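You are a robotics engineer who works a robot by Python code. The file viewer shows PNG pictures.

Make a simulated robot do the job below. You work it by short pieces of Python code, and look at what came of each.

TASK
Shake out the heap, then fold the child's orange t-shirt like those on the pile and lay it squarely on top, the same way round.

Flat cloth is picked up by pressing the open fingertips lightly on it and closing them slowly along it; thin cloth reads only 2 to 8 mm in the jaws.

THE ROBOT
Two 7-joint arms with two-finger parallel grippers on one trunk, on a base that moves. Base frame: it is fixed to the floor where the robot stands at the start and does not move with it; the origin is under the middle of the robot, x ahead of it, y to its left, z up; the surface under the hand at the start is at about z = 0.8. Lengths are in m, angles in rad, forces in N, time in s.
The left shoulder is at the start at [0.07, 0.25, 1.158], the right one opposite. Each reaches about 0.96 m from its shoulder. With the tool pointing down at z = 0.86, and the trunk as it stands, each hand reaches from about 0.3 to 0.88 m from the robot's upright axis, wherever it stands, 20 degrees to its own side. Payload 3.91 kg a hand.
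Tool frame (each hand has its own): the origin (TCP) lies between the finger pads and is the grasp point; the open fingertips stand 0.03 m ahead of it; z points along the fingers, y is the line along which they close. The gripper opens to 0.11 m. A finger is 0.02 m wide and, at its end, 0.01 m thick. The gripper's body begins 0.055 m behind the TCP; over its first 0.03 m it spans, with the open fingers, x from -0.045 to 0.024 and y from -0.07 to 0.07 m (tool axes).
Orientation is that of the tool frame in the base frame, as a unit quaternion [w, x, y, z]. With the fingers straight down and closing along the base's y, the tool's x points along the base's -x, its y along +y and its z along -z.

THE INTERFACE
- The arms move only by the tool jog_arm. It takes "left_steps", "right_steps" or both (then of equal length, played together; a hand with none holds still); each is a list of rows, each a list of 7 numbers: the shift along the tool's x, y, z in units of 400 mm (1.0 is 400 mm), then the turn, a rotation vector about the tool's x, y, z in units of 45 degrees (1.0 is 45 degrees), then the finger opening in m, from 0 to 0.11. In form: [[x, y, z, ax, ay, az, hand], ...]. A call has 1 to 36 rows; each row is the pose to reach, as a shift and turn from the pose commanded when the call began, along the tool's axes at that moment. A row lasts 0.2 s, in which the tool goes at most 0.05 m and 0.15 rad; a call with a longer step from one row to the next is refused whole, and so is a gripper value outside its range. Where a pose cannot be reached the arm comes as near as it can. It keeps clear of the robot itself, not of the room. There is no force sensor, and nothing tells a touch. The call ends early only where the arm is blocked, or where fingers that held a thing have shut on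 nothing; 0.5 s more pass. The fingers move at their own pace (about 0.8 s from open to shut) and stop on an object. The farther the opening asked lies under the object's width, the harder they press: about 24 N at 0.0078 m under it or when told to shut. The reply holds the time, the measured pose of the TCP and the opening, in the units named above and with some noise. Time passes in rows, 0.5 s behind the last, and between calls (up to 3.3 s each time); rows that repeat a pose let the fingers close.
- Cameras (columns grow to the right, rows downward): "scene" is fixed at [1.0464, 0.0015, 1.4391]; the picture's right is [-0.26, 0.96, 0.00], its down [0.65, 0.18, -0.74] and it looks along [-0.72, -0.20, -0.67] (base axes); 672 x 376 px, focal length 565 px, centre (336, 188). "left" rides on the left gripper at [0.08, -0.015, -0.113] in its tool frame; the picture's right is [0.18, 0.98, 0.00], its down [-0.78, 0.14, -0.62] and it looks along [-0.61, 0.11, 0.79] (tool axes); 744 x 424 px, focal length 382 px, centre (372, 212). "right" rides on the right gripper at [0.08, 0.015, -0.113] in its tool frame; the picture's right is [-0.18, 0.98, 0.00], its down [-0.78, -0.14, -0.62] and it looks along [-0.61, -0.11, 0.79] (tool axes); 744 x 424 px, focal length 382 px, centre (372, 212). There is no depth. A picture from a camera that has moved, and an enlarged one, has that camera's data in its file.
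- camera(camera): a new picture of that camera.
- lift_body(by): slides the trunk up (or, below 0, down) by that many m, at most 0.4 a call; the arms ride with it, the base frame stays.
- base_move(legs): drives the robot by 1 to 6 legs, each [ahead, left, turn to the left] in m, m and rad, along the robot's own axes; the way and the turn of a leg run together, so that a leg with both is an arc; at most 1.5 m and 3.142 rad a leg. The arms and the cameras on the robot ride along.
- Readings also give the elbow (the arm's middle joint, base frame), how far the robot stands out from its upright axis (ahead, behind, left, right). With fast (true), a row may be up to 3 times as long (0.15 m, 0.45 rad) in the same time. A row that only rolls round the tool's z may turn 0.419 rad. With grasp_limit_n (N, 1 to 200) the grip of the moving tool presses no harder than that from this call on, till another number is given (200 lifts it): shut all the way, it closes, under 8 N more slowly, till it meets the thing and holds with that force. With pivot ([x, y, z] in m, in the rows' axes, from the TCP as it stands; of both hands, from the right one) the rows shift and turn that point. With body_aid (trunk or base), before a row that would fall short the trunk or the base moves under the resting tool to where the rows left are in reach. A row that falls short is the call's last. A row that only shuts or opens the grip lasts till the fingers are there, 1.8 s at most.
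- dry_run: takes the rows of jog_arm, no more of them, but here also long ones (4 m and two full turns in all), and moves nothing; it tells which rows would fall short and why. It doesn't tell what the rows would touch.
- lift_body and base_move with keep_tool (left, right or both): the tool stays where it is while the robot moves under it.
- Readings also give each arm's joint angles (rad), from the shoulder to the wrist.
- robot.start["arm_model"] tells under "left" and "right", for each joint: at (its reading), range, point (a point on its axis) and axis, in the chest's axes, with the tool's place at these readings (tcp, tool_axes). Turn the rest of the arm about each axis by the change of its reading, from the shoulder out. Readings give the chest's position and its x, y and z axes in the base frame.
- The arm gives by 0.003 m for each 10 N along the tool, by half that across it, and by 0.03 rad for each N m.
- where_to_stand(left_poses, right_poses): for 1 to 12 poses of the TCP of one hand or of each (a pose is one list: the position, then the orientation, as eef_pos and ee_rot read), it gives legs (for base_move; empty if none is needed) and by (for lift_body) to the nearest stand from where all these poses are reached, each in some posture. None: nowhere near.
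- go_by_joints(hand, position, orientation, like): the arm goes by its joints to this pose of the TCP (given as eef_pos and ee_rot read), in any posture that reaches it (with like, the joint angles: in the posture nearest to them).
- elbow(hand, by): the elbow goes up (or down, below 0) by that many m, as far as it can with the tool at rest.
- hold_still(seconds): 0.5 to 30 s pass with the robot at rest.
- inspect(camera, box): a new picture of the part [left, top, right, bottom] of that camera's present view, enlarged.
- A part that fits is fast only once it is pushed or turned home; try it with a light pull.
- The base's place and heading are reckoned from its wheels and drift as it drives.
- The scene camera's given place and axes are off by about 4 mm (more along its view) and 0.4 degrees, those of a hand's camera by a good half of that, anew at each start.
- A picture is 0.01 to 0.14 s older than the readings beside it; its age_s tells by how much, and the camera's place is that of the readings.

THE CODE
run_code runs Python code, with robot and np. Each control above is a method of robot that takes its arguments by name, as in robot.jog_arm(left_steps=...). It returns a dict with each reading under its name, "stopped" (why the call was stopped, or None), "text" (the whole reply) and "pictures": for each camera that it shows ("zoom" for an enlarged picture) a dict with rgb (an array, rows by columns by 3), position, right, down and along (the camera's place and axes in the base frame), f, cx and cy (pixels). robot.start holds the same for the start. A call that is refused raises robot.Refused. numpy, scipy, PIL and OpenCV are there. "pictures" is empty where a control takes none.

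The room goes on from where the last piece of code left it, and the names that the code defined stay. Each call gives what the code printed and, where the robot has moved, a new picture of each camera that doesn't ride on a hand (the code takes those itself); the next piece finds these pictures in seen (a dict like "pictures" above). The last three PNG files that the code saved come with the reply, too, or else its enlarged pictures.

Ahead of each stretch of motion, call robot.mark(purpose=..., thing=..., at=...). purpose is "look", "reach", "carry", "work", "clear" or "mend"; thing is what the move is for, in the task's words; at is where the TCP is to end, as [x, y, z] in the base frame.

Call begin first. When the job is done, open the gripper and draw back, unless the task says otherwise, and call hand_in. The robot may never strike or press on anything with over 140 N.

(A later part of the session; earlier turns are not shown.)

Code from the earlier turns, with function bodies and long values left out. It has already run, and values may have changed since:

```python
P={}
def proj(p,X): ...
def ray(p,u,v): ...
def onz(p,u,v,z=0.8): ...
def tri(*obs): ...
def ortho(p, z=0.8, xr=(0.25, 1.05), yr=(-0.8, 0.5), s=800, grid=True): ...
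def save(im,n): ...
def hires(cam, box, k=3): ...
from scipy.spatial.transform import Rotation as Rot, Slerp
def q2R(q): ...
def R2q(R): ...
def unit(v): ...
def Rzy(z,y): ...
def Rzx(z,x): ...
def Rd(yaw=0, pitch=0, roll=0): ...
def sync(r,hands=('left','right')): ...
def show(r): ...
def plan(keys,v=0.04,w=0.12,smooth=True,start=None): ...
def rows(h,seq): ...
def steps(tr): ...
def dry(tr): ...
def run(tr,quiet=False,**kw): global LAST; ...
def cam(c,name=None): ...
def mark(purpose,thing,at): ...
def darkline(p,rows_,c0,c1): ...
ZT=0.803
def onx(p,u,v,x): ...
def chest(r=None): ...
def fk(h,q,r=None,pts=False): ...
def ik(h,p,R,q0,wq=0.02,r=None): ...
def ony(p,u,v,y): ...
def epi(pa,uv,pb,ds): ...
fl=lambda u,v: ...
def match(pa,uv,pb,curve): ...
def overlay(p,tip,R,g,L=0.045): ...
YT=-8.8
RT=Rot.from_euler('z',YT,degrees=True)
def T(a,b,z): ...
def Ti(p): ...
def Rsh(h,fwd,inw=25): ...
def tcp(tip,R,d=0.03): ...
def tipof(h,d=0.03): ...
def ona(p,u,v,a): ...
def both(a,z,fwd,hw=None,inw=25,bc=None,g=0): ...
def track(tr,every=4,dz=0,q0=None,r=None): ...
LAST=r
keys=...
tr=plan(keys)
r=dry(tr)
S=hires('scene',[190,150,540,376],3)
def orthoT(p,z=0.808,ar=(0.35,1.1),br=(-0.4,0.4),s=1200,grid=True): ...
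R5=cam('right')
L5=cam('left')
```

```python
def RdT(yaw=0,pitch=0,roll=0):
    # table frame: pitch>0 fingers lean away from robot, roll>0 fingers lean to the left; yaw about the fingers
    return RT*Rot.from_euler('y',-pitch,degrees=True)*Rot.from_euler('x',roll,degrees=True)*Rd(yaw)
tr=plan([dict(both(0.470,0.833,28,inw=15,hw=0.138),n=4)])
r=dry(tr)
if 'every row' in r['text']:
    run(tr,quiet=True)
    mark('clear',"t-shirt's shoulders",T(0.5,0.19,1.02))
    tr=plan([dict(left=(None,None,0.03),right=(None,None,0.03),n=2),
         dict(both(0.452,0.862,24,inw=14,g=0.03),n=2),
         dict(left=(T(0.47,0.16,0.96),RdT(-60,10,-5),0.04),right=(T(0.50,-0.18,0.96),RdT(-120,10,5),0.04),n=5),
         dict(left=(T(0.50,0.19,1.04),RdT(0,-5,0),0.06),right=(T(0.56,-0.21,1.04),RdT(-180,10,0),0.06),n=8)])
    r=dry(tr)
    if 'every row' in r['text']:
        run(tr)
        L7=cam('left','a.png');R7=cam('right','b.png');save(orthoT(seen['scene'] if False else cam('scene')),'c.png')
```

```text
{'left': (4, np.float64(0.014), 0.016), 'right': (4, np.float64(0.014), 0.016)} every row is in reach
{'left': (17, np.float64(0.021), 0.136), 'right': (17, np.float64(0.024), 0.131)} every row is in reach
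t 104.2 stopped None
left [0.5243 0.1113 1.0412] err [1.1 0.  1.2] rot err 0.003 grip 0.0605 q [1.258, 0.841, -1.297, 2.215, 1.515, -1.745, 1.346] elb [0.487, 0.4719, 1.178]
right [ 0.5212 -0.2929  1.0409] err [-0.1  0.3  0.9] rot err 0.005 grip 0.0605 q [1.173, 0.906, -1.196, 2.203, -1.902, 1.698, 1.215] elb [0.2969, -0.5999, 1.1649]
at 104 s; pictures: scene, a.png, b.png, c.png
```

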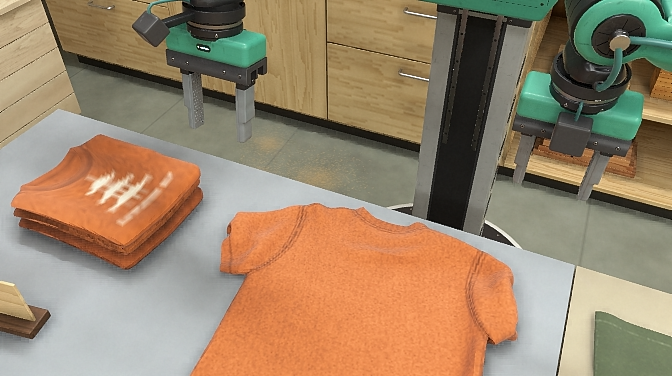

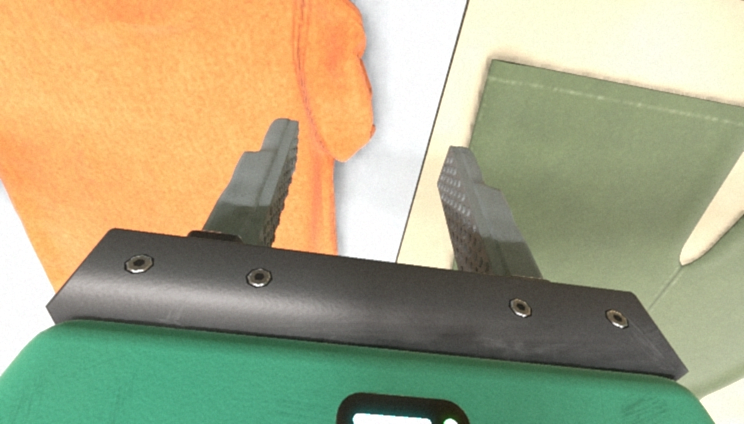

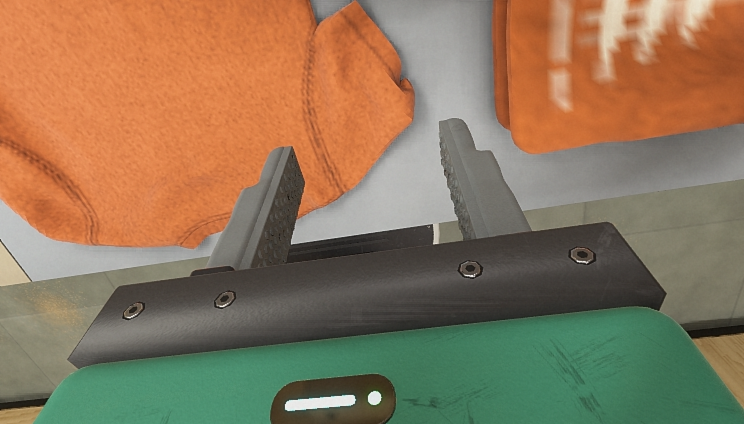

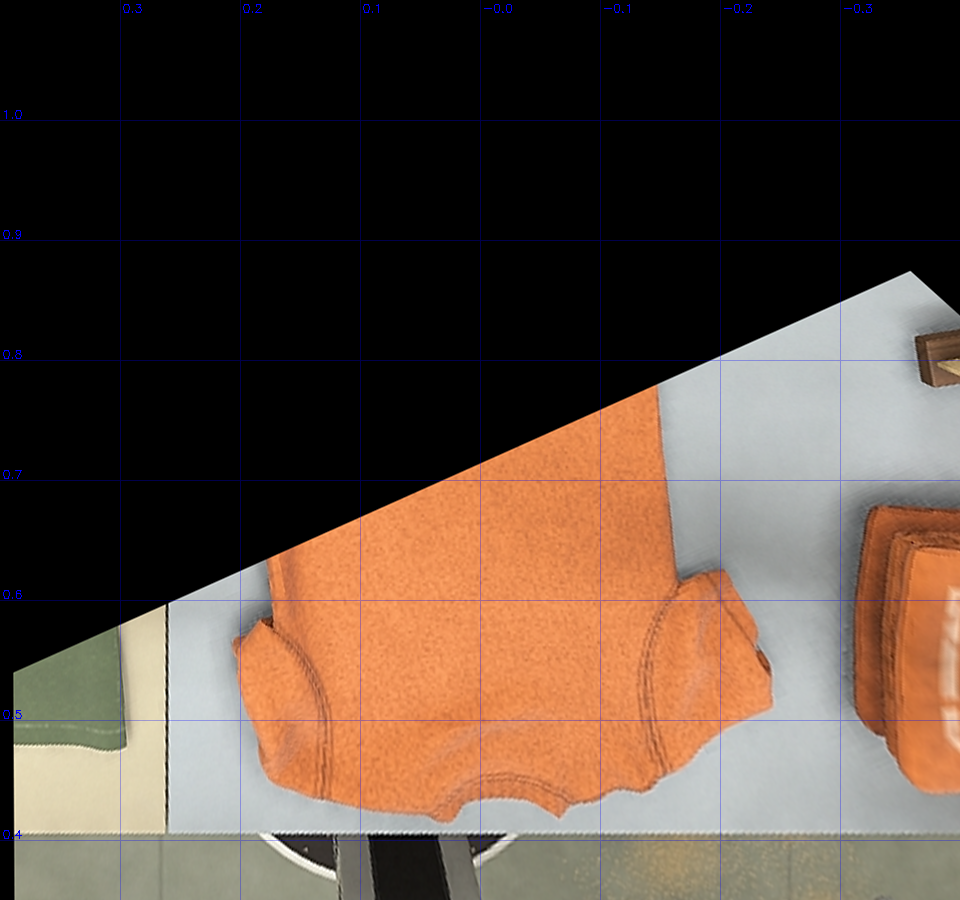

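```python
S=hires('scene',[180,180,540,376],4);save(S['rgb'],'a.png')
save(orthoT(S,z=0.812,ar=(0.38,0.80),br=(-0.3,0.28),s=2000),'b.png')
HL=hires('left',[230,0,430,260],4)
a=orthoT(HL,z=0.812,ar=(0.38,0.80),br=(0.06,0.28),s=2000)
HR=hires('right',[270,0,450,240],4)
b=orthoT(HR,z=0.812,ar=(0.38,0.80),br=(-0.3,-0.08),s=2000)
save(np.hstack([a[:839],b[:839]]),'c.png')
```

```text
at 104 s; pictures: a.png, b.png, c.png
```

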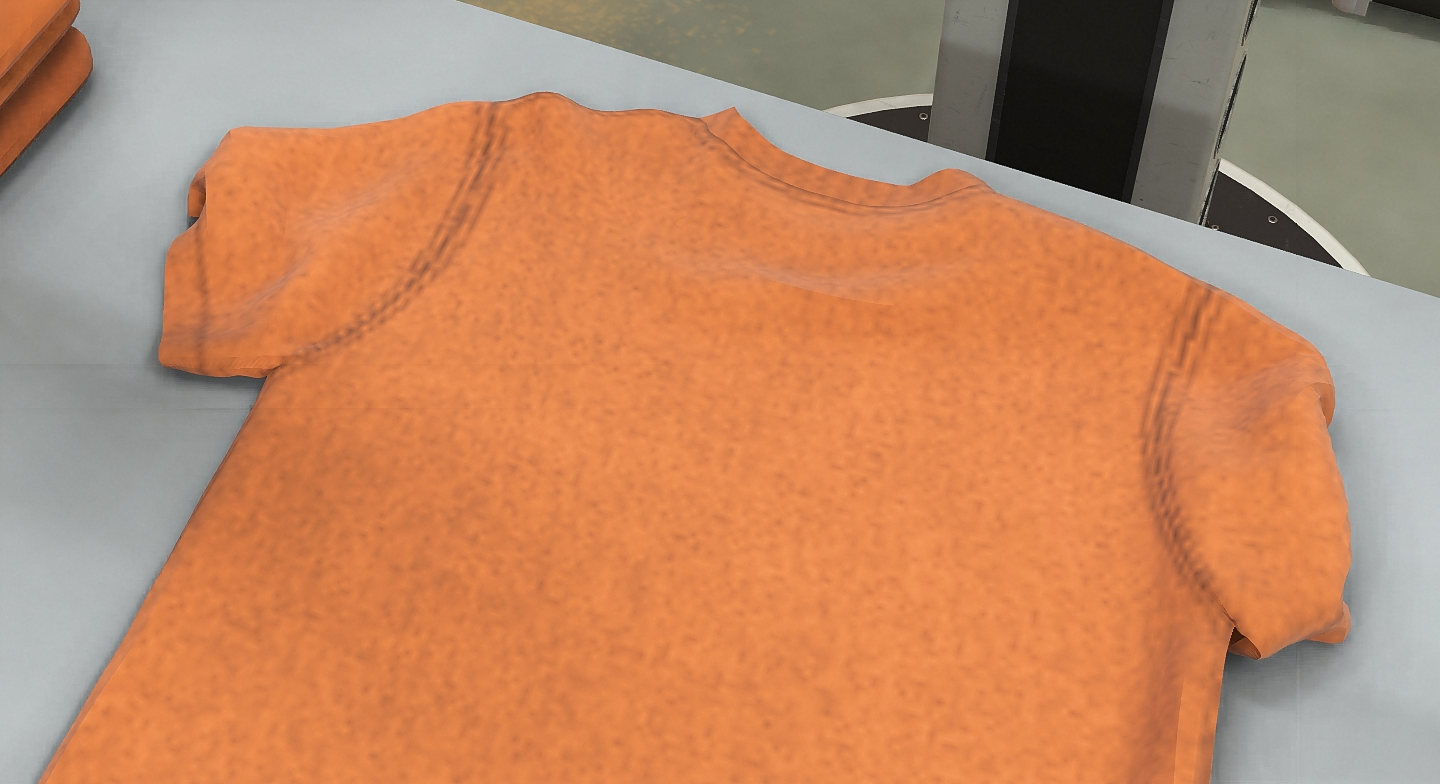

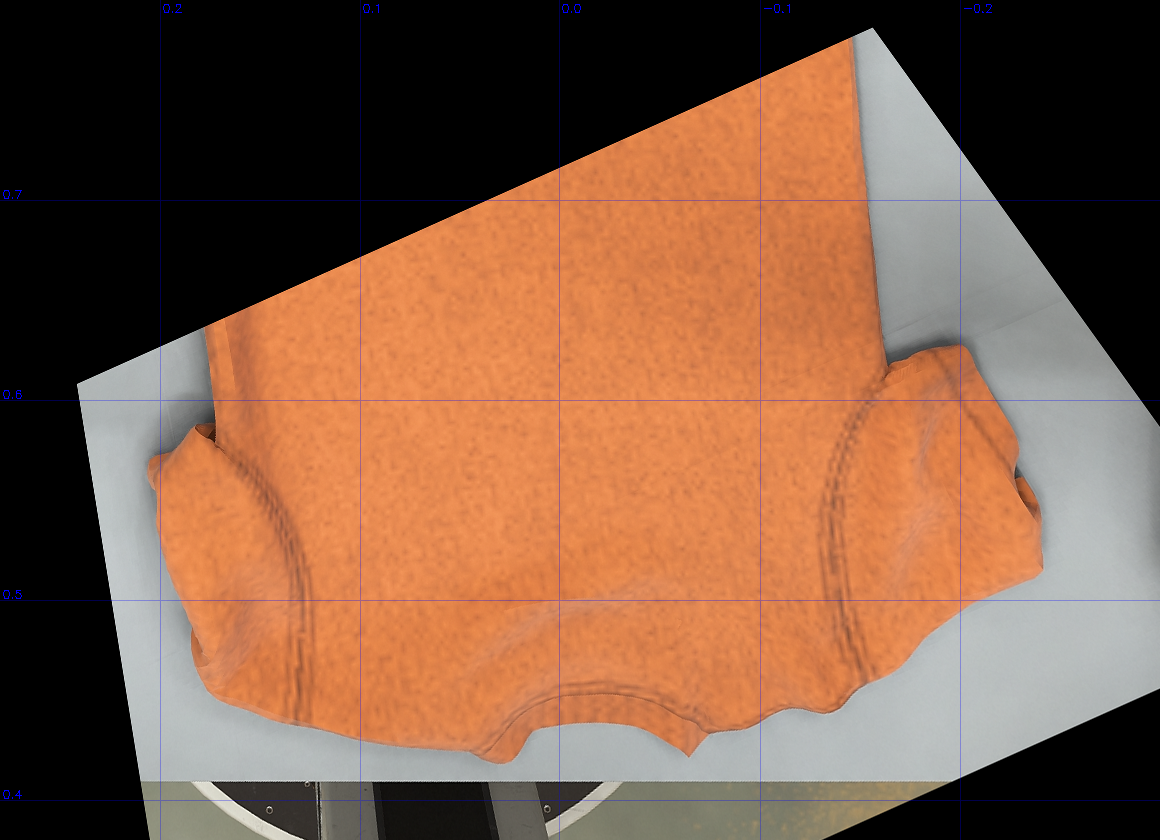

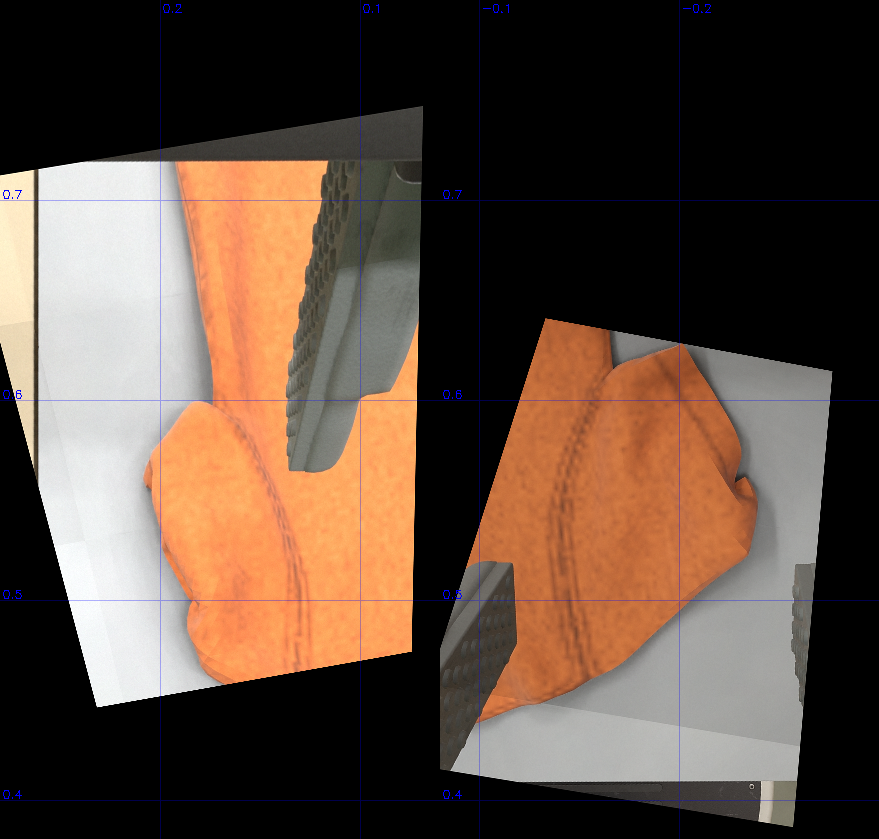

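```python
SO=np.array([0.422,-0.017]);SA=7.0
def SH(u,w,z):
    c,s=np.cos(np.radians(SA)),np.sin(np.radians(SA))
    return T(SO[0]+u*c-w*s,SO[1]+u*s+w*c,z)
def SHi(p):
    q=Ti(p);c,s=np.cos(np.radians(SA)),np.sin(np.radians(SA));d=q[:2]-SO
    return np.array([d[0]*c+d[1]*s,-d[0]*s+d[1]*c,q[2]])
def RS(yaw=0,pitch=0,roll=0):
    # shirt frame; roll about the fold line is applied last
    return Rot.from_euler('z',YT+SA,degrees=True)*Rot.from_euler('x',roll,degrees=True)*Rot.from_euler('y',-pitch,degrees=True)*Rd(yaw)
def body(h,q,r=None):
    p,R,PP=fk(h,q,r,pts=True)
    pts=[]
    for a,b,rad in ((PP[1],PP[3],0.06),(PP[3],PP[5],0.05),(PP[5],p+R.apply([0,0,-0.08]),0.045)):
        pts+=[(*(a+(b-a)*t),rad) for t in np.linspace(0,1,12)]
    for y in (-0.05,0,0.05): pts.append((*(p+R.apply([-0.005,y,-0.08])),0.035))
    pts.append((*(p+R.apply([0.085,0,-0.125])),0.03))
    pts+=[(*(p+R.apply([0,0,z])),0.018) for z in (-0.03,0,0.02)]
    return np.array(pts)
def clear(ql,qr,r=None):
    A=body('left',ql,r);B=body('right',qr,r)
    return (np.linalg.norm(A[:,None,:3]-B[None,:,:3],axis=2)-A[:,None,3]-B[None,:,3]).min()
def test(poses,dz=0):
    r=dict(LAST);r['chest position']=np.array(r['chest position'])+[0,0,dz]
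    ql=np.array(LAST['left_joint angles']);qr=np.array(LAST['right_joint angles'])
    for (pl,Rl),(pr,Rr) in poses:
        for _ in range(2):
            ql,e1,f1=ik('left',pl,Rl,ql,r=r);qr,e2,f2=ik('right',pr,Rr,qr,r=r)
        print(np.round(ql,2),round(e1,3),round(f1,2),'|',np.round(qr,2),round(e2,3),round(f2,2),'clear',round(clear(ql,qr,r),3))
def PT(u,w,z,R): return (tcp(SH(u,w,z),R),R)
for dz in (0,-0.1):
  for pit in (10,25):
    print(dz,pit)
    test([(PT(0.44,0.165,ZT,RS(0,pit)),PT(0.08,0.19,ZT,RS(180))),
      (PT(0.44,0.045,ZT+0.015,RS(0,pit,25)),PT(0.08,0.02,ZT+0.015,RS(180,0,25))),
      (PT(0.44,-0.165,ZT,RS(0,pit)),PT(0.08,-0.23,ZT,RS(180))),
      (PT(0.44,-0.045,ZT+0.015,RS(0,pit,-25)),PT(0.08,0.03,ZT+0.015,RS(180,0,-20)))],dz)
```

```text
0 10
[ 1.18  0.36 -1.48  0.94  1.18 -1.19  0.75] 0.0 0.0 | [ 0.94 -0.08 -1.54  1.5  -2.21  1.6   1.44] 0.0 0.0 clear 0.089
[ 1.23 -0.31 -1.64  0.1   1.03 -1.34  0.64] 0.004 0.02 | [ 0.8   0.54 -1.35  1.93 -2.07  1.2   1.15] 0.0 0.0 clear 0.083
[ 1.22 -0.35 -1.57  0.25  1.23 -1.    0.8 ] 0.041 0.16 | [ 0.88  0.91 -1.4   1.99 -2.1   1.39  0.96] 0.0 0.0 clear 0.101
[ 1.16  0.07 -1.37  0.67  1.42 -0.94  0.66] 0.0 0.0 | [ 0.97  0.13 -1.56  1.69 -2.22  1.92  1.44] 0.0 0.0 clear 0.065
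0 25
[ 1.15  0.46 -1.54  1.18  0.89 -1.04  1.03] 0.0 0.0 | [ 0.94 -0.08 -1.54  1.5  -2.21  1.6   1.44] 0.0 0.0 clear 0.064
[ 1.22 -0.03 -1.68  0.72  0.78 -1.36  1.  ] 0.0 0.0 | [ 0.8   0.54 -1.35  1.93 -2.07  1.2   1.15] 0.0 0.0 clear 0.082
[ 1.18 -0.35 -1.57  0.32  0.93 -0.92  1.  ] 0.022 0.08 | [ 0.88  0.91 -1.4   1.99 -2.1   1.39  0.96] 0.0 0.0 clear 0.092
[ 1.11  0.18 -1.42  0.96  1.01 -0.77  1.09] 0.0 0.0 | [ 0.97  0.13 -1.56  1.69 -2.22  1.92  1.44] 0.0 0.0 clear 0.05
-0.1 10
[ 1.3   0.43 -1.44  1.1   1.21 -1.35  0.8 ] 0.0 0.0 | [ 1.07 -0.09 -1.46  1.62 -2.06  1.73  1.53] 0.0 0.0 clear 0.083
[ 1.38 -0.11 -1.62  0.55  1.06 -1.58  0.79] 0.0 0.0 | [ 0.89  0.54 -1.22  2.07 -1.96  1.38  1.25] 0.0 0.0 clear 0.1
[ 1.36 -0.35 -1.57  0.29  1.31 -1.17  0.81] 0.026 0.11 | [ 0.96  0.96 -1.25  2.12 -1.96  1.59  0.99] 0.0 0.0 clear 0.106
[ 1.28  0.16 -1.39  0.88  1.45 -1.05  0.81] 0.0 0.0 | [ 1.21  0.12 -1.58  1.82 -1.93  1.96  1.57] 0.0 0.0 clear 0.077
-0.1 25
[ 1.26  0.53 -1.48  1.33  0.95 -1.2   1.02] 0.0 0.0 | [ 1.07 -0.09 -1.46  1.62 -2.06  1.73  1.53] 0.0 0.0 clear 0.059
[ 1.36  0.05 -1.64  0.94  0.85 -1.52  1.  ] 0.0 0.0 | [ 0.89  0.54 -1.22  2.07 -1.96  1.38  1.25] 0.0 0.0 clear 0.085
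[ 1.33 -0.35 -1.57  0.38  1.04 -1.1   0.98] 0.006 0.03 | [ 0.96  0.96 -1.25  2.12 -1.96  1.59  0.99] 0.0 0.0 clear 0.095
[ 1.23  0.24 -1.41  1.14  1.05 -0.92  1.17] 0.0 0.0 | [ 1.21  0.12 -1.58  1.82 -1.93  1.96  1.57] 0.0 0.0 clear 0.051
at 104 s; pictures: none, as the robot has not moved
```

```python
def stand(a,b,head,z):
    R=Rot.from_euler('z',YT+head,degrees=True)
    r=dict(LAST);r['chest position']=T(a,b,z)+R.apply([0.004,-0.002,0]);r['chest axes']=R.as_matrix().T;return r
def test2(poses,r):
    ql=np.array(LAST['left_joint angles']);qr=np.array(LAST['right_joint angles'])
    for (pl,Rl),(pr,Rr) in poses:
        for _ in range(2):
            ql,e1,f1=ik('left',pl,Rl,ql,r=r);qr,e2,f2=ik('right',pr,Rr,qr,r=r)
        print(np.round(ql,2),round(e1,3),round(f1,2),'|',np.round(qr,2),round(e2,3),round(f2,2),'clear',round(clear(ql,qr,r),3))
print(Ti([0.0706,-0.0036,0]))
pit=12
poses=[(PT(0.44,0.165,ZT,RS(0,pit)),PT(0.08,0.19,ZT,RS(180))),
      (PT(0.44,0.045,ZT+0.015,RS(0,pit,25)),PT(0.08,0.02,ZT+0.015,RS(180,0,25))),
      (PT(0.44,-0.165,ZT,RS(0,pit)),PT(0.08,-0.23,ZT,RS(180))),
      (PT(0.44,-0.045,ZT+0.015,RS(0,pit,-25)),PT(0.08,0.03,ZT+0.015,RS(180,0,-20)))]
for st in ((0.09,0.007,-12,1.258),(0.085,0.007,-15,1.258),(0.10,0.007,-10,1.2)):
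    print(st);test2(poses,stand(*st))
```

```text
[0.0703 0.0072 0.    ]
(0.09, 0.007, -12, 1.258)
[ 1.1   0.76 -1.44  1.33  1.1  -1.18  0.98] 0.0 0.0 | [ 0.91 -0.29 -1.62  1.39 -2.21  1.59  1.35] 0.0 0.0 clear 0.103
[ 1.22  0.29 -1.61  0.95  0.97 -1.55  1.05] 0.0 0.0 | [ 0.82  0.33 -1.4   1.83 -2.06  1.27  1.06] 0.0 0.0 clear 0.104
[ 1.21 -0.12 -1.44  0.39  1.1  -1.17  0.92] 0.0 0.0 | [ 0.96  0.67 -1.46  1.89 -2.11  1.46  0.89] 0.0 0.0 clear 0.114
[ 1.03  0.49 -1.26  1.16  1.2  -0.94  0.99] 0.0 0.0 | [ 0.97 -0.08 -1.63  1.59 -2.24  1.92  1.34] 0.0 0.0 clear 0.098
(0.085, 0.007, -15, 1.258)
[ 1.08  0.83 -1.43  1.36  1.11 -1.17  0.99] 0.0 0.0 | [ 0.91 -0.34 -1.64  1.33 -2.21  1.58  1.31] 0.0 0.0 clear 0.103
[ 1.22  0.37 -1.6   1.    0.97 -1.55  1.08] 0.0 0.0 | [ 0.83  0.27 -1.4   1.78 -2.04  1.28  1.01] 0.0 0.0 clear 0.104
[ 1.2  -0.01 -1.44  0.52  1.08 -1.2   0.98] 0.0 0.0 | [ 0.98  0.6  -1.47  1.83 -2.1   1.47  0.85] 0.0 0.0 clear 0.114
[ 1.01  0.56 -1.25  1.2   1.2  -0.93  1.01] 0.0 0.0 | [ 0.98 -0.13 -1.65  1.54 -2.25  1.9   1.3 ] 0.0 0.0 clear 0.101
(0.1, 0.007, -10, 1.2)
[ 1.17  0.76 -1.42  1.42  1.13 -1.29  0.99] 0.0 0.0 | [ 0.99 -0.26 -1.57  1.52 -2.14  1.69  1.45] 0.0 0.0 clear 0.103
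[ 1.29  0.29 -1.59  1.06  1.   -1.65  1.07] 0.0 0.0 | [ 0.86  0.37 -1.34  1.97 -2.02  1.36  1.16] 0.0 0.0 clear 0.104
[ 1.26 -0.07 -1.44  0.6   1.09 -1.29  1.01] 0.0 0.0 | [ 0.99  0.75 -1.38  2.03 -2.04  1.56  0.94] 0.0 0.0 clear 0.114
[ 1.09  0.49 -1.24  1.26  1.19 -1.05  1.04] 0.0 0.0 | [ 1.1  -0.05 -1.63  1.72 -2.07  1.96  1.47] 0.0 0.0 clear 0.098
at 104 s; pictures: none, as the robot has not moved
```

```python
mark('reach',"t-shirt's left side: hem corner and sleeve",SH(0.44,0.165,0.835))
r=robot.base_move(legs=[[0.028,0.0,float(np.radians(-12))]]);LAST=r;sync(r);show(r);print(r['robot x, y, heading'])
tr=plan([dict(left=(SH(0.27,0.17,1.02),RS(0,5),0.05),right=(SH(0.10,-0.08,1.02),RS(180,4),0.05)),
         dict(left=(SH(0.39,0.165,0.95),RS(0,8),0.046),right=(SH(0.085,0.17,0.94),RS(180,0),0.046))])
r=dry(tr)
if 'every row' in r['text']:
    run(tr)
    L7=cam('left','a.png');R7=cam('right','b.png')
```

```text
t 105.8 stopped None
left [0.5658 0.0082 1.0405] err [0. 0. 0.] rot err 0.000 grip 0.0605 q [1.258, 0.84, -1.297, 2.215, 1.513, -1.745, 1.346] elb [0.6031, 0.3699, 1.1782]
right [ 0.4806 -0.3865  1.0403] err [0. 0. 0.] rot err 0.000 grip 0.0605 q [1.173, 0.906, -1.196, 2.203, -1.902, 1.696, 1.213] elb [0.198, -0.6401, 1.1651]
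[0.0968, -0.0143, -0.356]
{'left': (13, np.float64(0.028), 0.062), 'right': (13, np.float64(0.039), 0.058)} every row is in reach
t 109.5 stopped None
left [0.8099 0.071  0.9497] err [ 0.5 -0.3 -0.3] rot err 0.003 grip 0.0475 q [1.178, 0.885, -1.319, 1.637, 1.197, -1.463, 1.061] elb [0.589, 0.3889, 1.161]
right [0.5044 0.0863 0.9398] err [-0.3  0.4 -0.2] rot err 0.005 grip 0.0475 q [1.183, -0.258, -1.609, 1.587, -1.946, 1.639, 1.517] elb [0.449, -0.2799, 1.114]
at 110 s; pictures: scene, a.png, b.png
```

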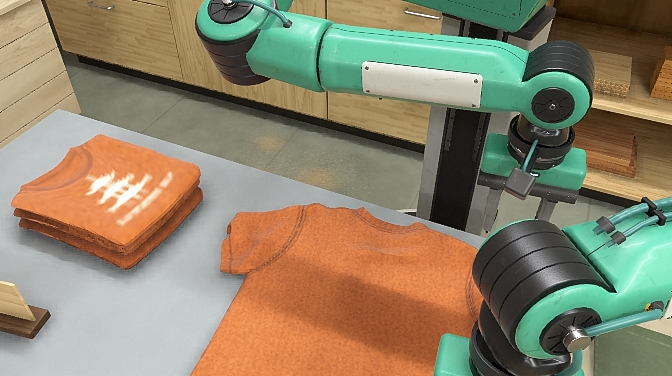

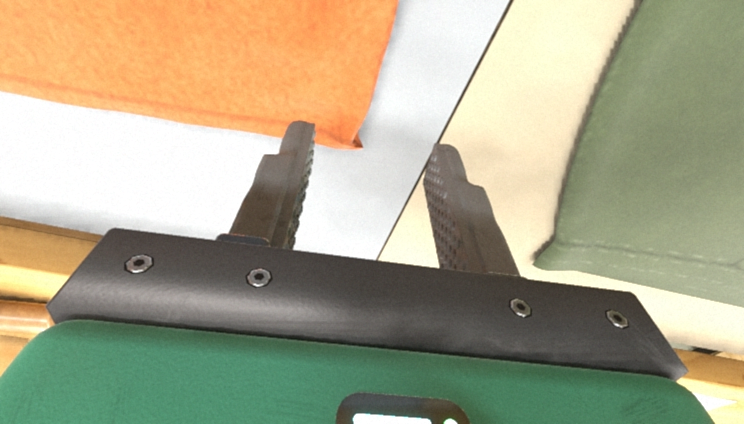

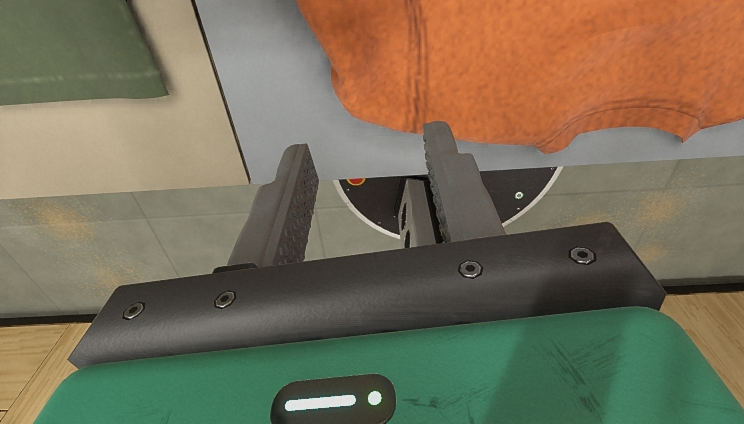

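```python
def orthoS(p,z=0.810,ur=(-0.05,0.55),wr=(-0.3,0.3),s=1600,grid=True):
    q=dict(p);Rs=Rot.from_euler('z',YT+SA,degrees=True).inv()
    q['position']=SHi(p['position'])
    for k in ('right','down','along'): q[k]=Rs.apply(p[k])
    return ortho(q,z,ur,wr,s,grid)
HL=hires('left',[0,0,560,270],2.5);HR=hires('right',[150,0,744,220],2.5)
save(orthoS(HL,ur=(0.33,0.55),wr=(-0.15,0.3),s=2400),'a.png')
save(orthoS(HR,ur=(-0.05,0.2),wr=(-0.15,0.3),s=2400),'b.png')
# checks on the odometry: table corner and seam
print(Ti(onz(R7,248,183,ZT)),Ti(onz(R7,194,3,ZT)),Ti(onz(R7,740,152,ZT)),Ti(onz(L7,511,3,ZT)),Ti(onz(L7,381,255,ZT)))
print(Ti(onz(P['scene'],575.5,265,ZT)))
print('hem corner',SHi(onz(L7,362,147,0.81)),SHi(onz(L7,398,2,0.81)))
```

```text
[0.4071 0.2638 0.803 ] [0.5321 0.2625 0.803 ] [ 0.4116 -0.1057  0.803 ] [0.748  0.2639 0.803 ] [1.0024 0.2657 0.803 ]
[0.3998 0.261  0.803 ]
hem corner [0.4722 0.1682 0.81  ] [0.3673 0.1727 0.81  ]
at 110 s; pictures: a.png, b.png
```

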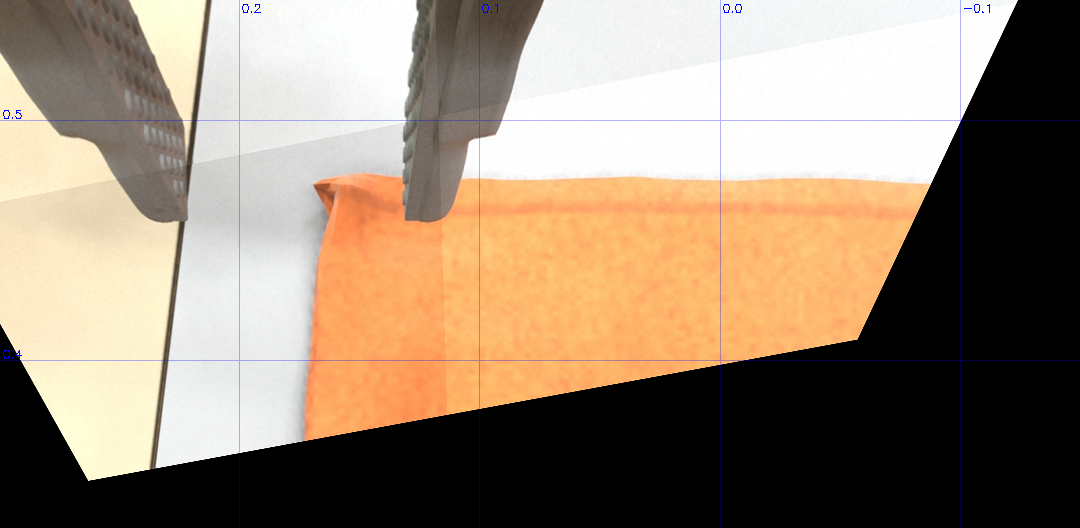

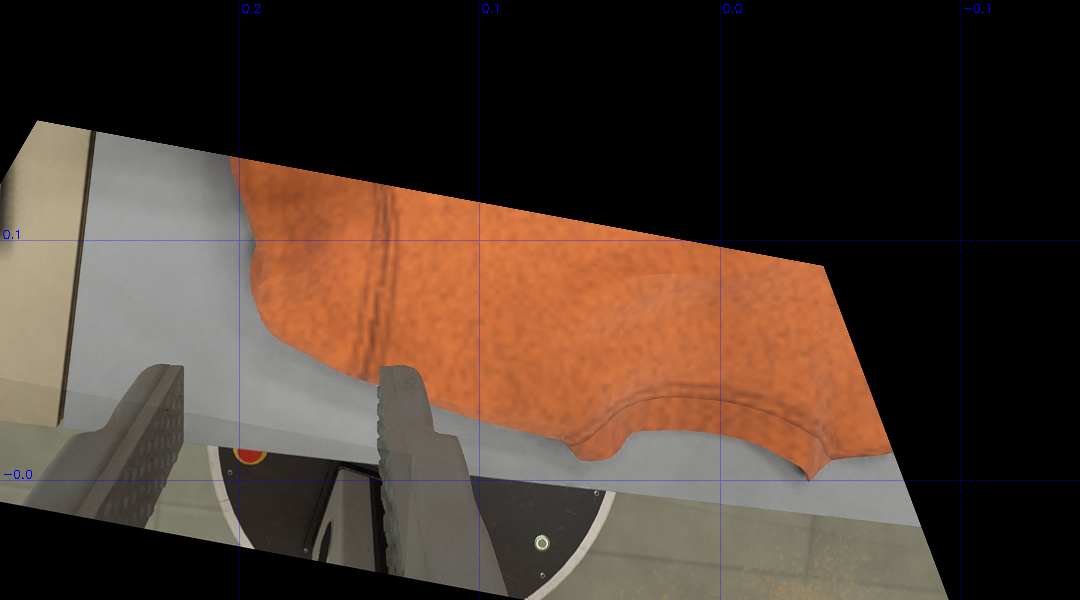

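```python
G0=0.046
wl,wr=0.143,0.170   # inner pad faces
ul,ur=0.456,0.088
Rl,Rr=RS(0,12),RS(180,0)
tr=plan([dict(left=(*PT(ul,wl+G0/2,ZT+0.04,Rl),G0),right=(*PT(ur,wr+G0/2,ZT+0.05,Rr),G0),v=0.035),
         dict(left=(*PT(ul,wl+G0/2,ZT+0.002,Rl),G0),right=(*PT(ur,wr+G0/2,ZT+0.001,Rr),G0),n=4)])
r=dry(tr)
if 'every row' in r['text']:
    run(tr)
    L7=cam('left','a.png');R7=cam('right','b.png')
```

```text
{'left': (7, np.float64(0.042), 0.023), 'right': (7, np.float64(0.024), 0.0)} every row is in reach
t 111.3 stopped None
left [0.8694 0.071  0.8359] err [0.2 0.6 1.6] rot err 0.005 grip 0.0475 q [1.063, 0.752, -1.36, 1.316, 1.073, -1.208, 0.939] elb [0.593, 0.346, 1.115]
right [0.5077 0.1096 0.8337] err [-0.8  0.8 -0.3] rot err 0.006 grip 0.0475 q [1.054, -0.316, -1.759, 1.382, -2.051, 1.473, 1.443] elb [0.429, -0.2499, 1.0721]
at 111 s; pictures: scene, a.png, b.png
```

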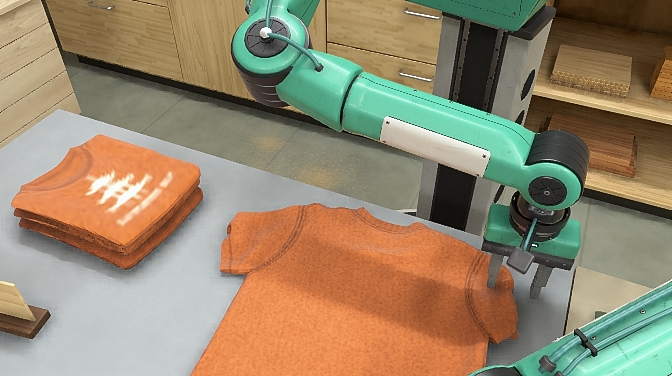

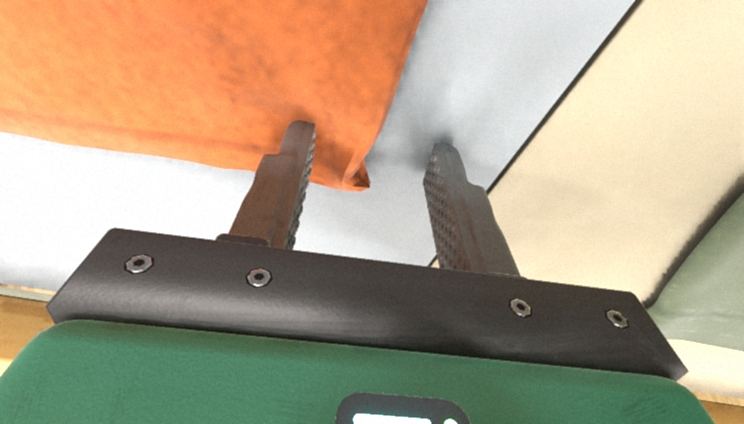

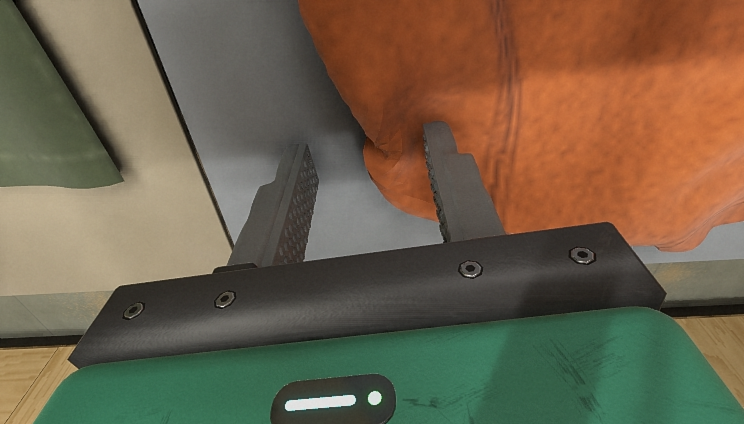

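```python
def seam(p,p0,p1,w=8,n=12):
    vs=np.linspace(p0[1],p1[1],n).astype(int);cc=p0[0]+(vs-p0[1])*(p1[0]-p0[0])/(p1[1]-p0[1])
    return darkline(p,vs,cc-w,cc+w)
H_R2=hires('right',[100,0,460,260],2.5);save(H_R2['rgb'],'a.png')
H_L2=hires('left',[260,0,660,260],2.5);save(H_L2['rgb'],'b.png')
def cmp(pa,la,pb,lb,aref):
    for z in (0.796,0.8,0.804,0.808):
        o=[]
        for p,pts in ((pa,la),(pb,lb)):
            X=np.array([Ti(onz(p,*uv,z)) for uv in pts]);k=np.polyfit(X[:,0],X[:,1],1);o+= [k[0],np.polyval(k,aref)]
        print(z,np.array(o),round((o[1]-o[3])*1000,2))
k=2.5
cmp(HR,seam(HR,((197-150)*k,10*k),((244-150)*k,170*k),18),R7,seam(R7,(141,10),(226,230)),0.48)
cmp(HL,seam(HL,(506*k,10*k),(456*k,110*k),18),L7,seam(L7,(630,10),(500,172)),0.82)
```

```text
0.796 [0.0061 0.2653 0.0053 0.2643] 0.99
0.8 [0.0061 0.2636 0.0053 0.2621] 1.52
0.804 [0.0061 0.2619 0.0053 0.2599] 2.05
0.808 [0.0061 0.2602 0.0053 0.2577] 2.57
0.796 [0.0022 0.2668 0.0082 0.2678] -0.96
0.8 [0.0022 0.2653 0.0082 0.2651] 0.19
0.804 [0.0022 0.2637 0.0082 0.2624] 1.35
0.808 [0.0022 0.2622 0.0082 0.2597] 2.5
at 111 s; pictures: a.png, b.png
```

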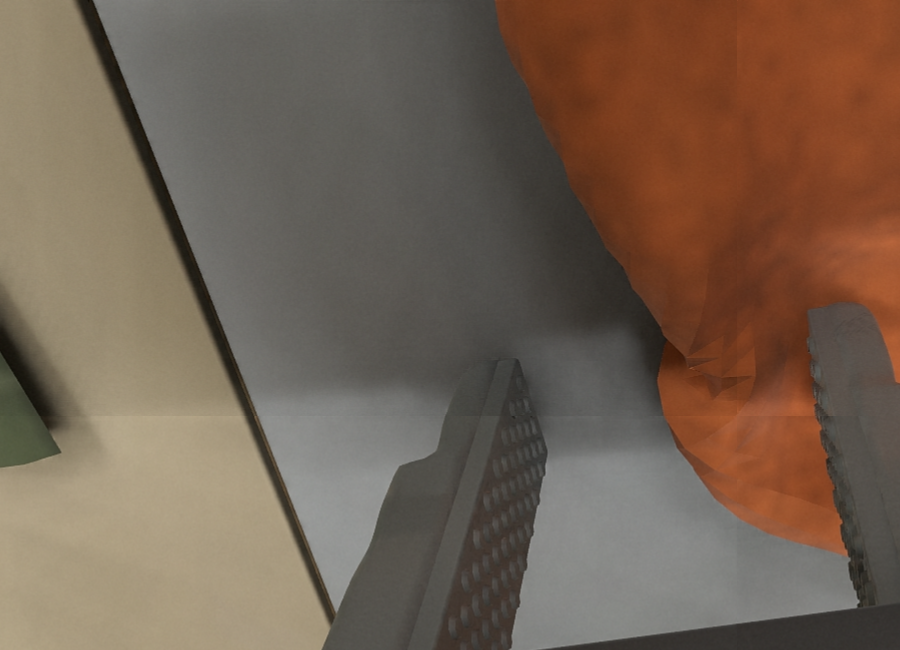

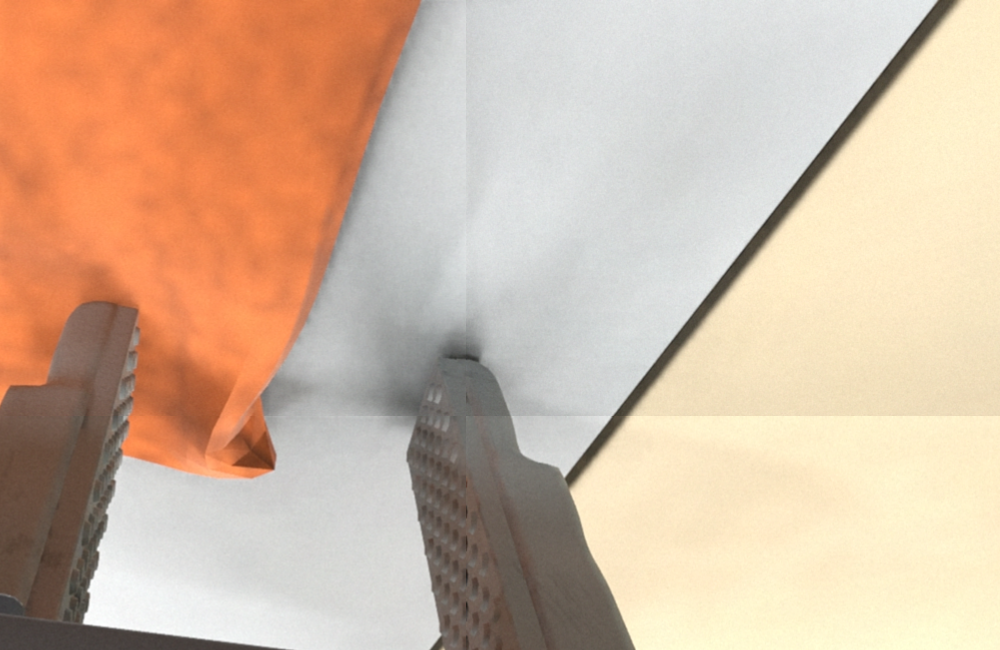

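```python
def pinch(spec,g0,n=5,drift=0.003):
    """spec: hand->(tip centre now, R, unit vector from inner to outer finger). the outer finger does the travel"""
    tr={}
    for h,(c,R,e) in spec.items():
        s=[]
        for i in range(n+2):
            f=min(i/n,1) if i else 0;f=min((i+0)/n,1)
            fa=min((i+0.6)/n,1) if i else 0.0
            fg=min(max(i-0.2,0)/n,1)
            g=g0*(1-fg);g=0 if g<0.007 else g
            s.append((tcp(c-e*(g0/2-0.002-drift)*fa,R),R,g))
        tr[h]=s
    return tr
ew=SH(0,1,0)-SH(0,0,0);eu=SH(1,0,0)-SH(0,0,0)
tr=pinch({'left':(SH(ul,wl+G0/2,ZT+0.001),Rl,ew),'right':(SH(ur,wr+G0/2,ZT-0.003),Rr,ew)},G0)
print([round(s[2],4) for s in tr['left']])
run(tr)
print(SHi(tipof('left')),SHi(tipof('right')))
L7=cam('left','a.png');R7=cam('right','b.png')
```

```text
[0.046, 0.0386, 0.0294, 0.0202, 0.011, 0, 0]
t 112.9 stopped None
left [0.8693 0.0531 0.8359] err [0.7 0.7 2.6] rot err 0.003 grip 0.0035 q [1.066, 0.716, -1.36, 1.299, 1.063, -1.22, 0.955] elb [0.597, 0.333, 1.1122]
right [0.5076 0.0922 0.8315] err [-0.3  1.4  1.5] rot err 0.005 grip 0.004 q [1.061, -0.271, -1.763, 1.428, -2.059, 1.464, 1.447] elb [0.4289, -0.2679, 1.071]
[0.456 0.148 0.804] [0.088 0.175 0.8  ]
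at 113 s; pictures: scene, a.png, b.png
```

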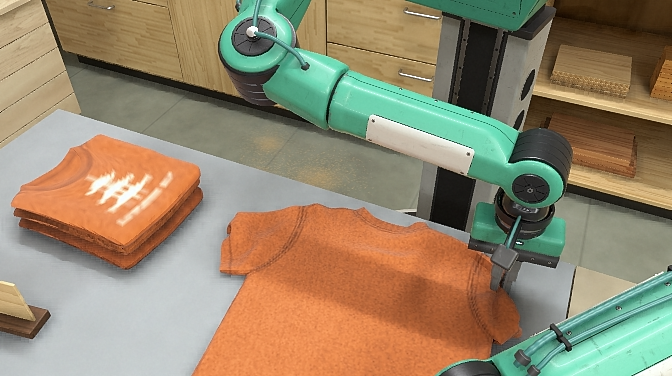

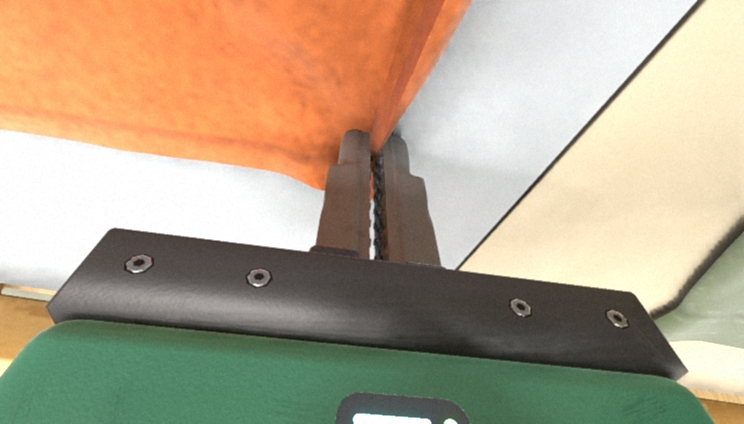

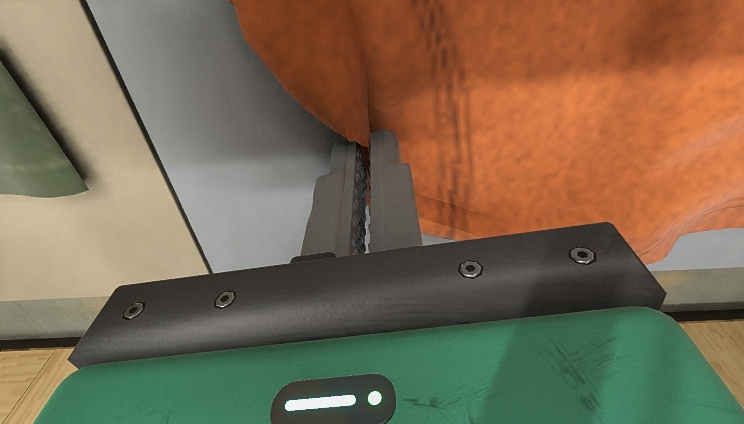

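```python
def arc(spec,n=10):
    """spec: hand->(u0,u1,w0,w1,z0,z1,height,yaw,pitch,roll_end)"""
    tr={}
    for h,(u0,u1,w0,w1,z0,z1,H,yaw,pit,rl) in spec.items():
        s=[]
        for i in range(1,n+1):
            f=i/n;th=np.pi*f
            c=(1-np.cos(th))/2
            R=RS(yaw,pit,rl*f)
            s.append((tcp(SH(u0+(u1-u0)*c,w0+(w1-w0)*c,z0+(z1-z0)*f+H*np.sin(th)),R),R,0))
        tr[h]=s
    return tr
tr=arc({'left':(ul,ul,0.148,0.053,ZT+0.001,ZT+0.016,0.036,0,12,25),'right':(ur,ur,0.175,0.027,ZT-0.003,ZT+0.018,0.060,180,0,25)})
r=dry(tr)
if 'every row' in r['text']:
    mark('work',"fold the t-shirt's left side in",tr['right'][-1][0])
    run(tr)
    L7=cam('left','a.png');R7=cam('right','b.png')
    S=hires('scene',[180,180,540,376],3);save(S['rgb'],'c.png')
```

```text
{'left': (10, np.float64(0.016), 0.044), 'right': (10, np.float64(0.025), 0.044)} every row is in reach
t 115.5 stopped None
left [ 0.8653 -0.0554  0.8458] err [ 0.1 -0.5  0.2] rot err 0.005 grip 0.0035 q [1.196, 0.311, -1.531, 0.974, 0.902, -1.573, 1.03] elb [0.624, 0.1679, 1.1178]
right [ 0.503  -0.0701  0.8489] err [ 0.2 -0.3  0.7] rot err 0.007 grip 0.0035 q [0.979, 0.321, -1.571, 1.848, -2.007, 1.141, 1.171] elb [0.338, -0.484, 1.0442]
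at 116 s; pictures: scene, a.png, b.png, c.png
```

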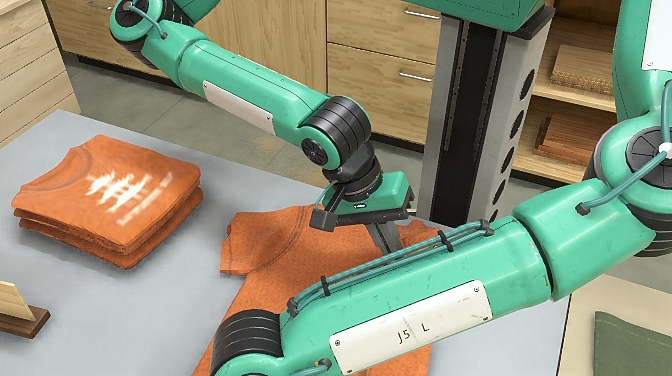

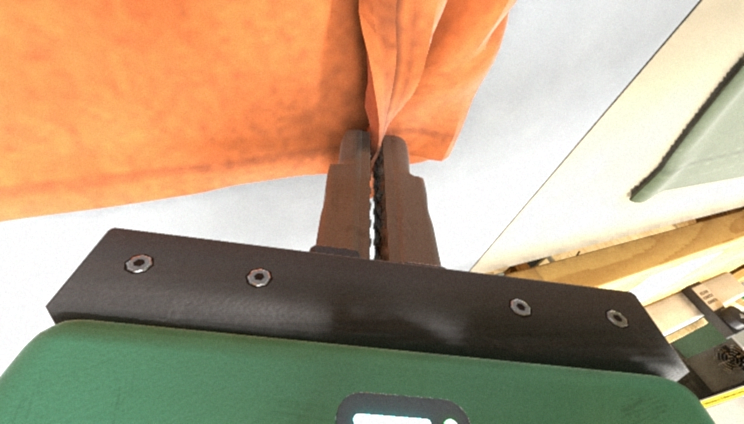

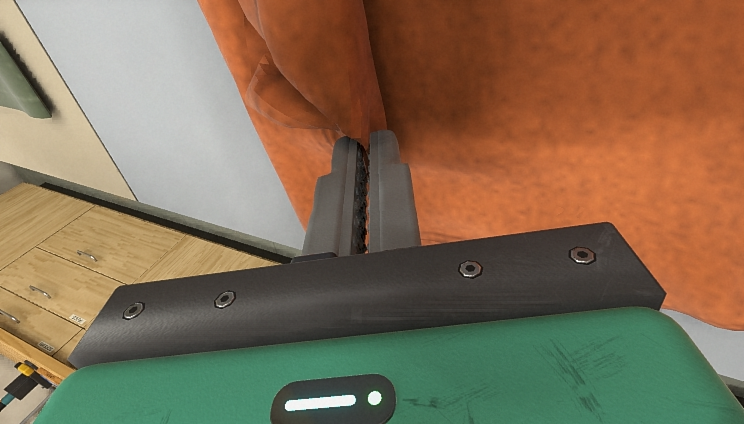

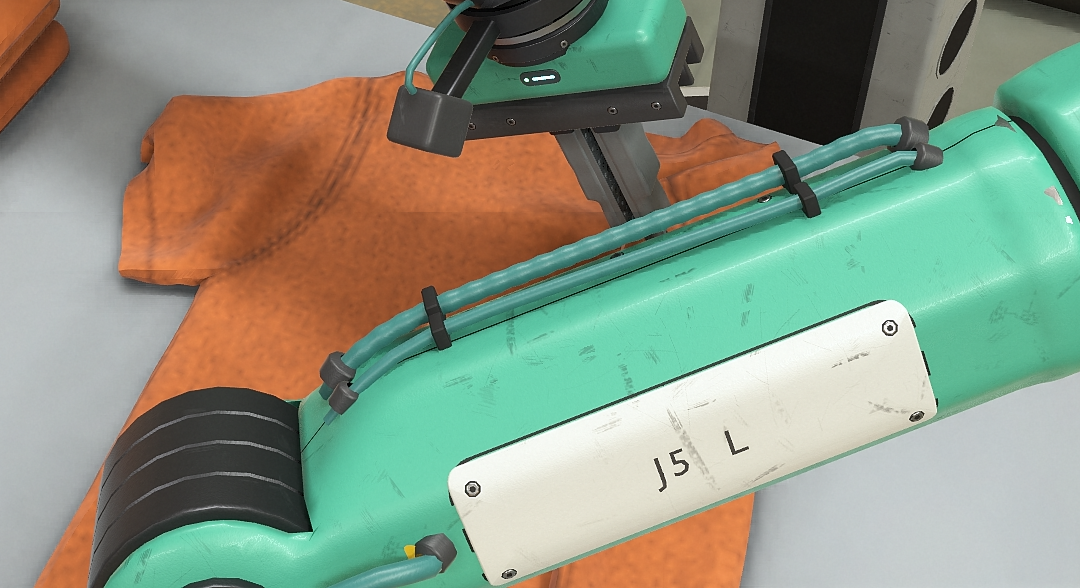

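```python
for z in (0.810,0.816):
    print('L',[SHi(onz(L7,*uv,z))[:2] for uv in [(444,160),(470,105),(513,5),(3,220),(200,195)]])
    print('R',[SHi(onz(R7,*uv,z))[:2] for uv in [(200,3),(255,130),(303,235)]])
    print('S',[SHi(onz(S,*uv,z))[:2] for uv in [(780,146),(755,495),(742,585),(705,122)]])
HL=hires('left',[250,0,550,220],3);save(HL['rgb'],'a.png')
HR=hires('right',[170,0,470,260],3);save(HR['rgb'],'b.png')
```

```text
L [array([0.4779, 0.1022]), array([0.4434, 0.1034]), array([0.3991, 0.1028]), array([ 0.4704, -0.0784]), array([ 0.474 , -0.0171])]
R [array([0.1525, 0.1008]), array([0.0927, 0.0983]), array([0.0202, 0.0933])]
S [array([0.0039, 0.0777]), array([0.2109, 0.1011]), array([0.2538, 0.1033]), array([-0.0018,  0.0375])]
L [array([0.4711, 0.0962]), array([0.4385, 0.0973]), array([0.3964, 0.0968]), array([ 0.464 , -0.0749]), array([ 0.4674, -0.0168])]
R [array([0.1532, 0.0942]), array([0.096 , 0.0919]), array([0.0268, 0.087 ])]
S [array([0.0099, 0.0779]), array([0.2149, 0.1011]), array([0.2574, 0.1033]), array([0.0042, 0.0381])]
at 116 s; pictures: a.png, b.png
```

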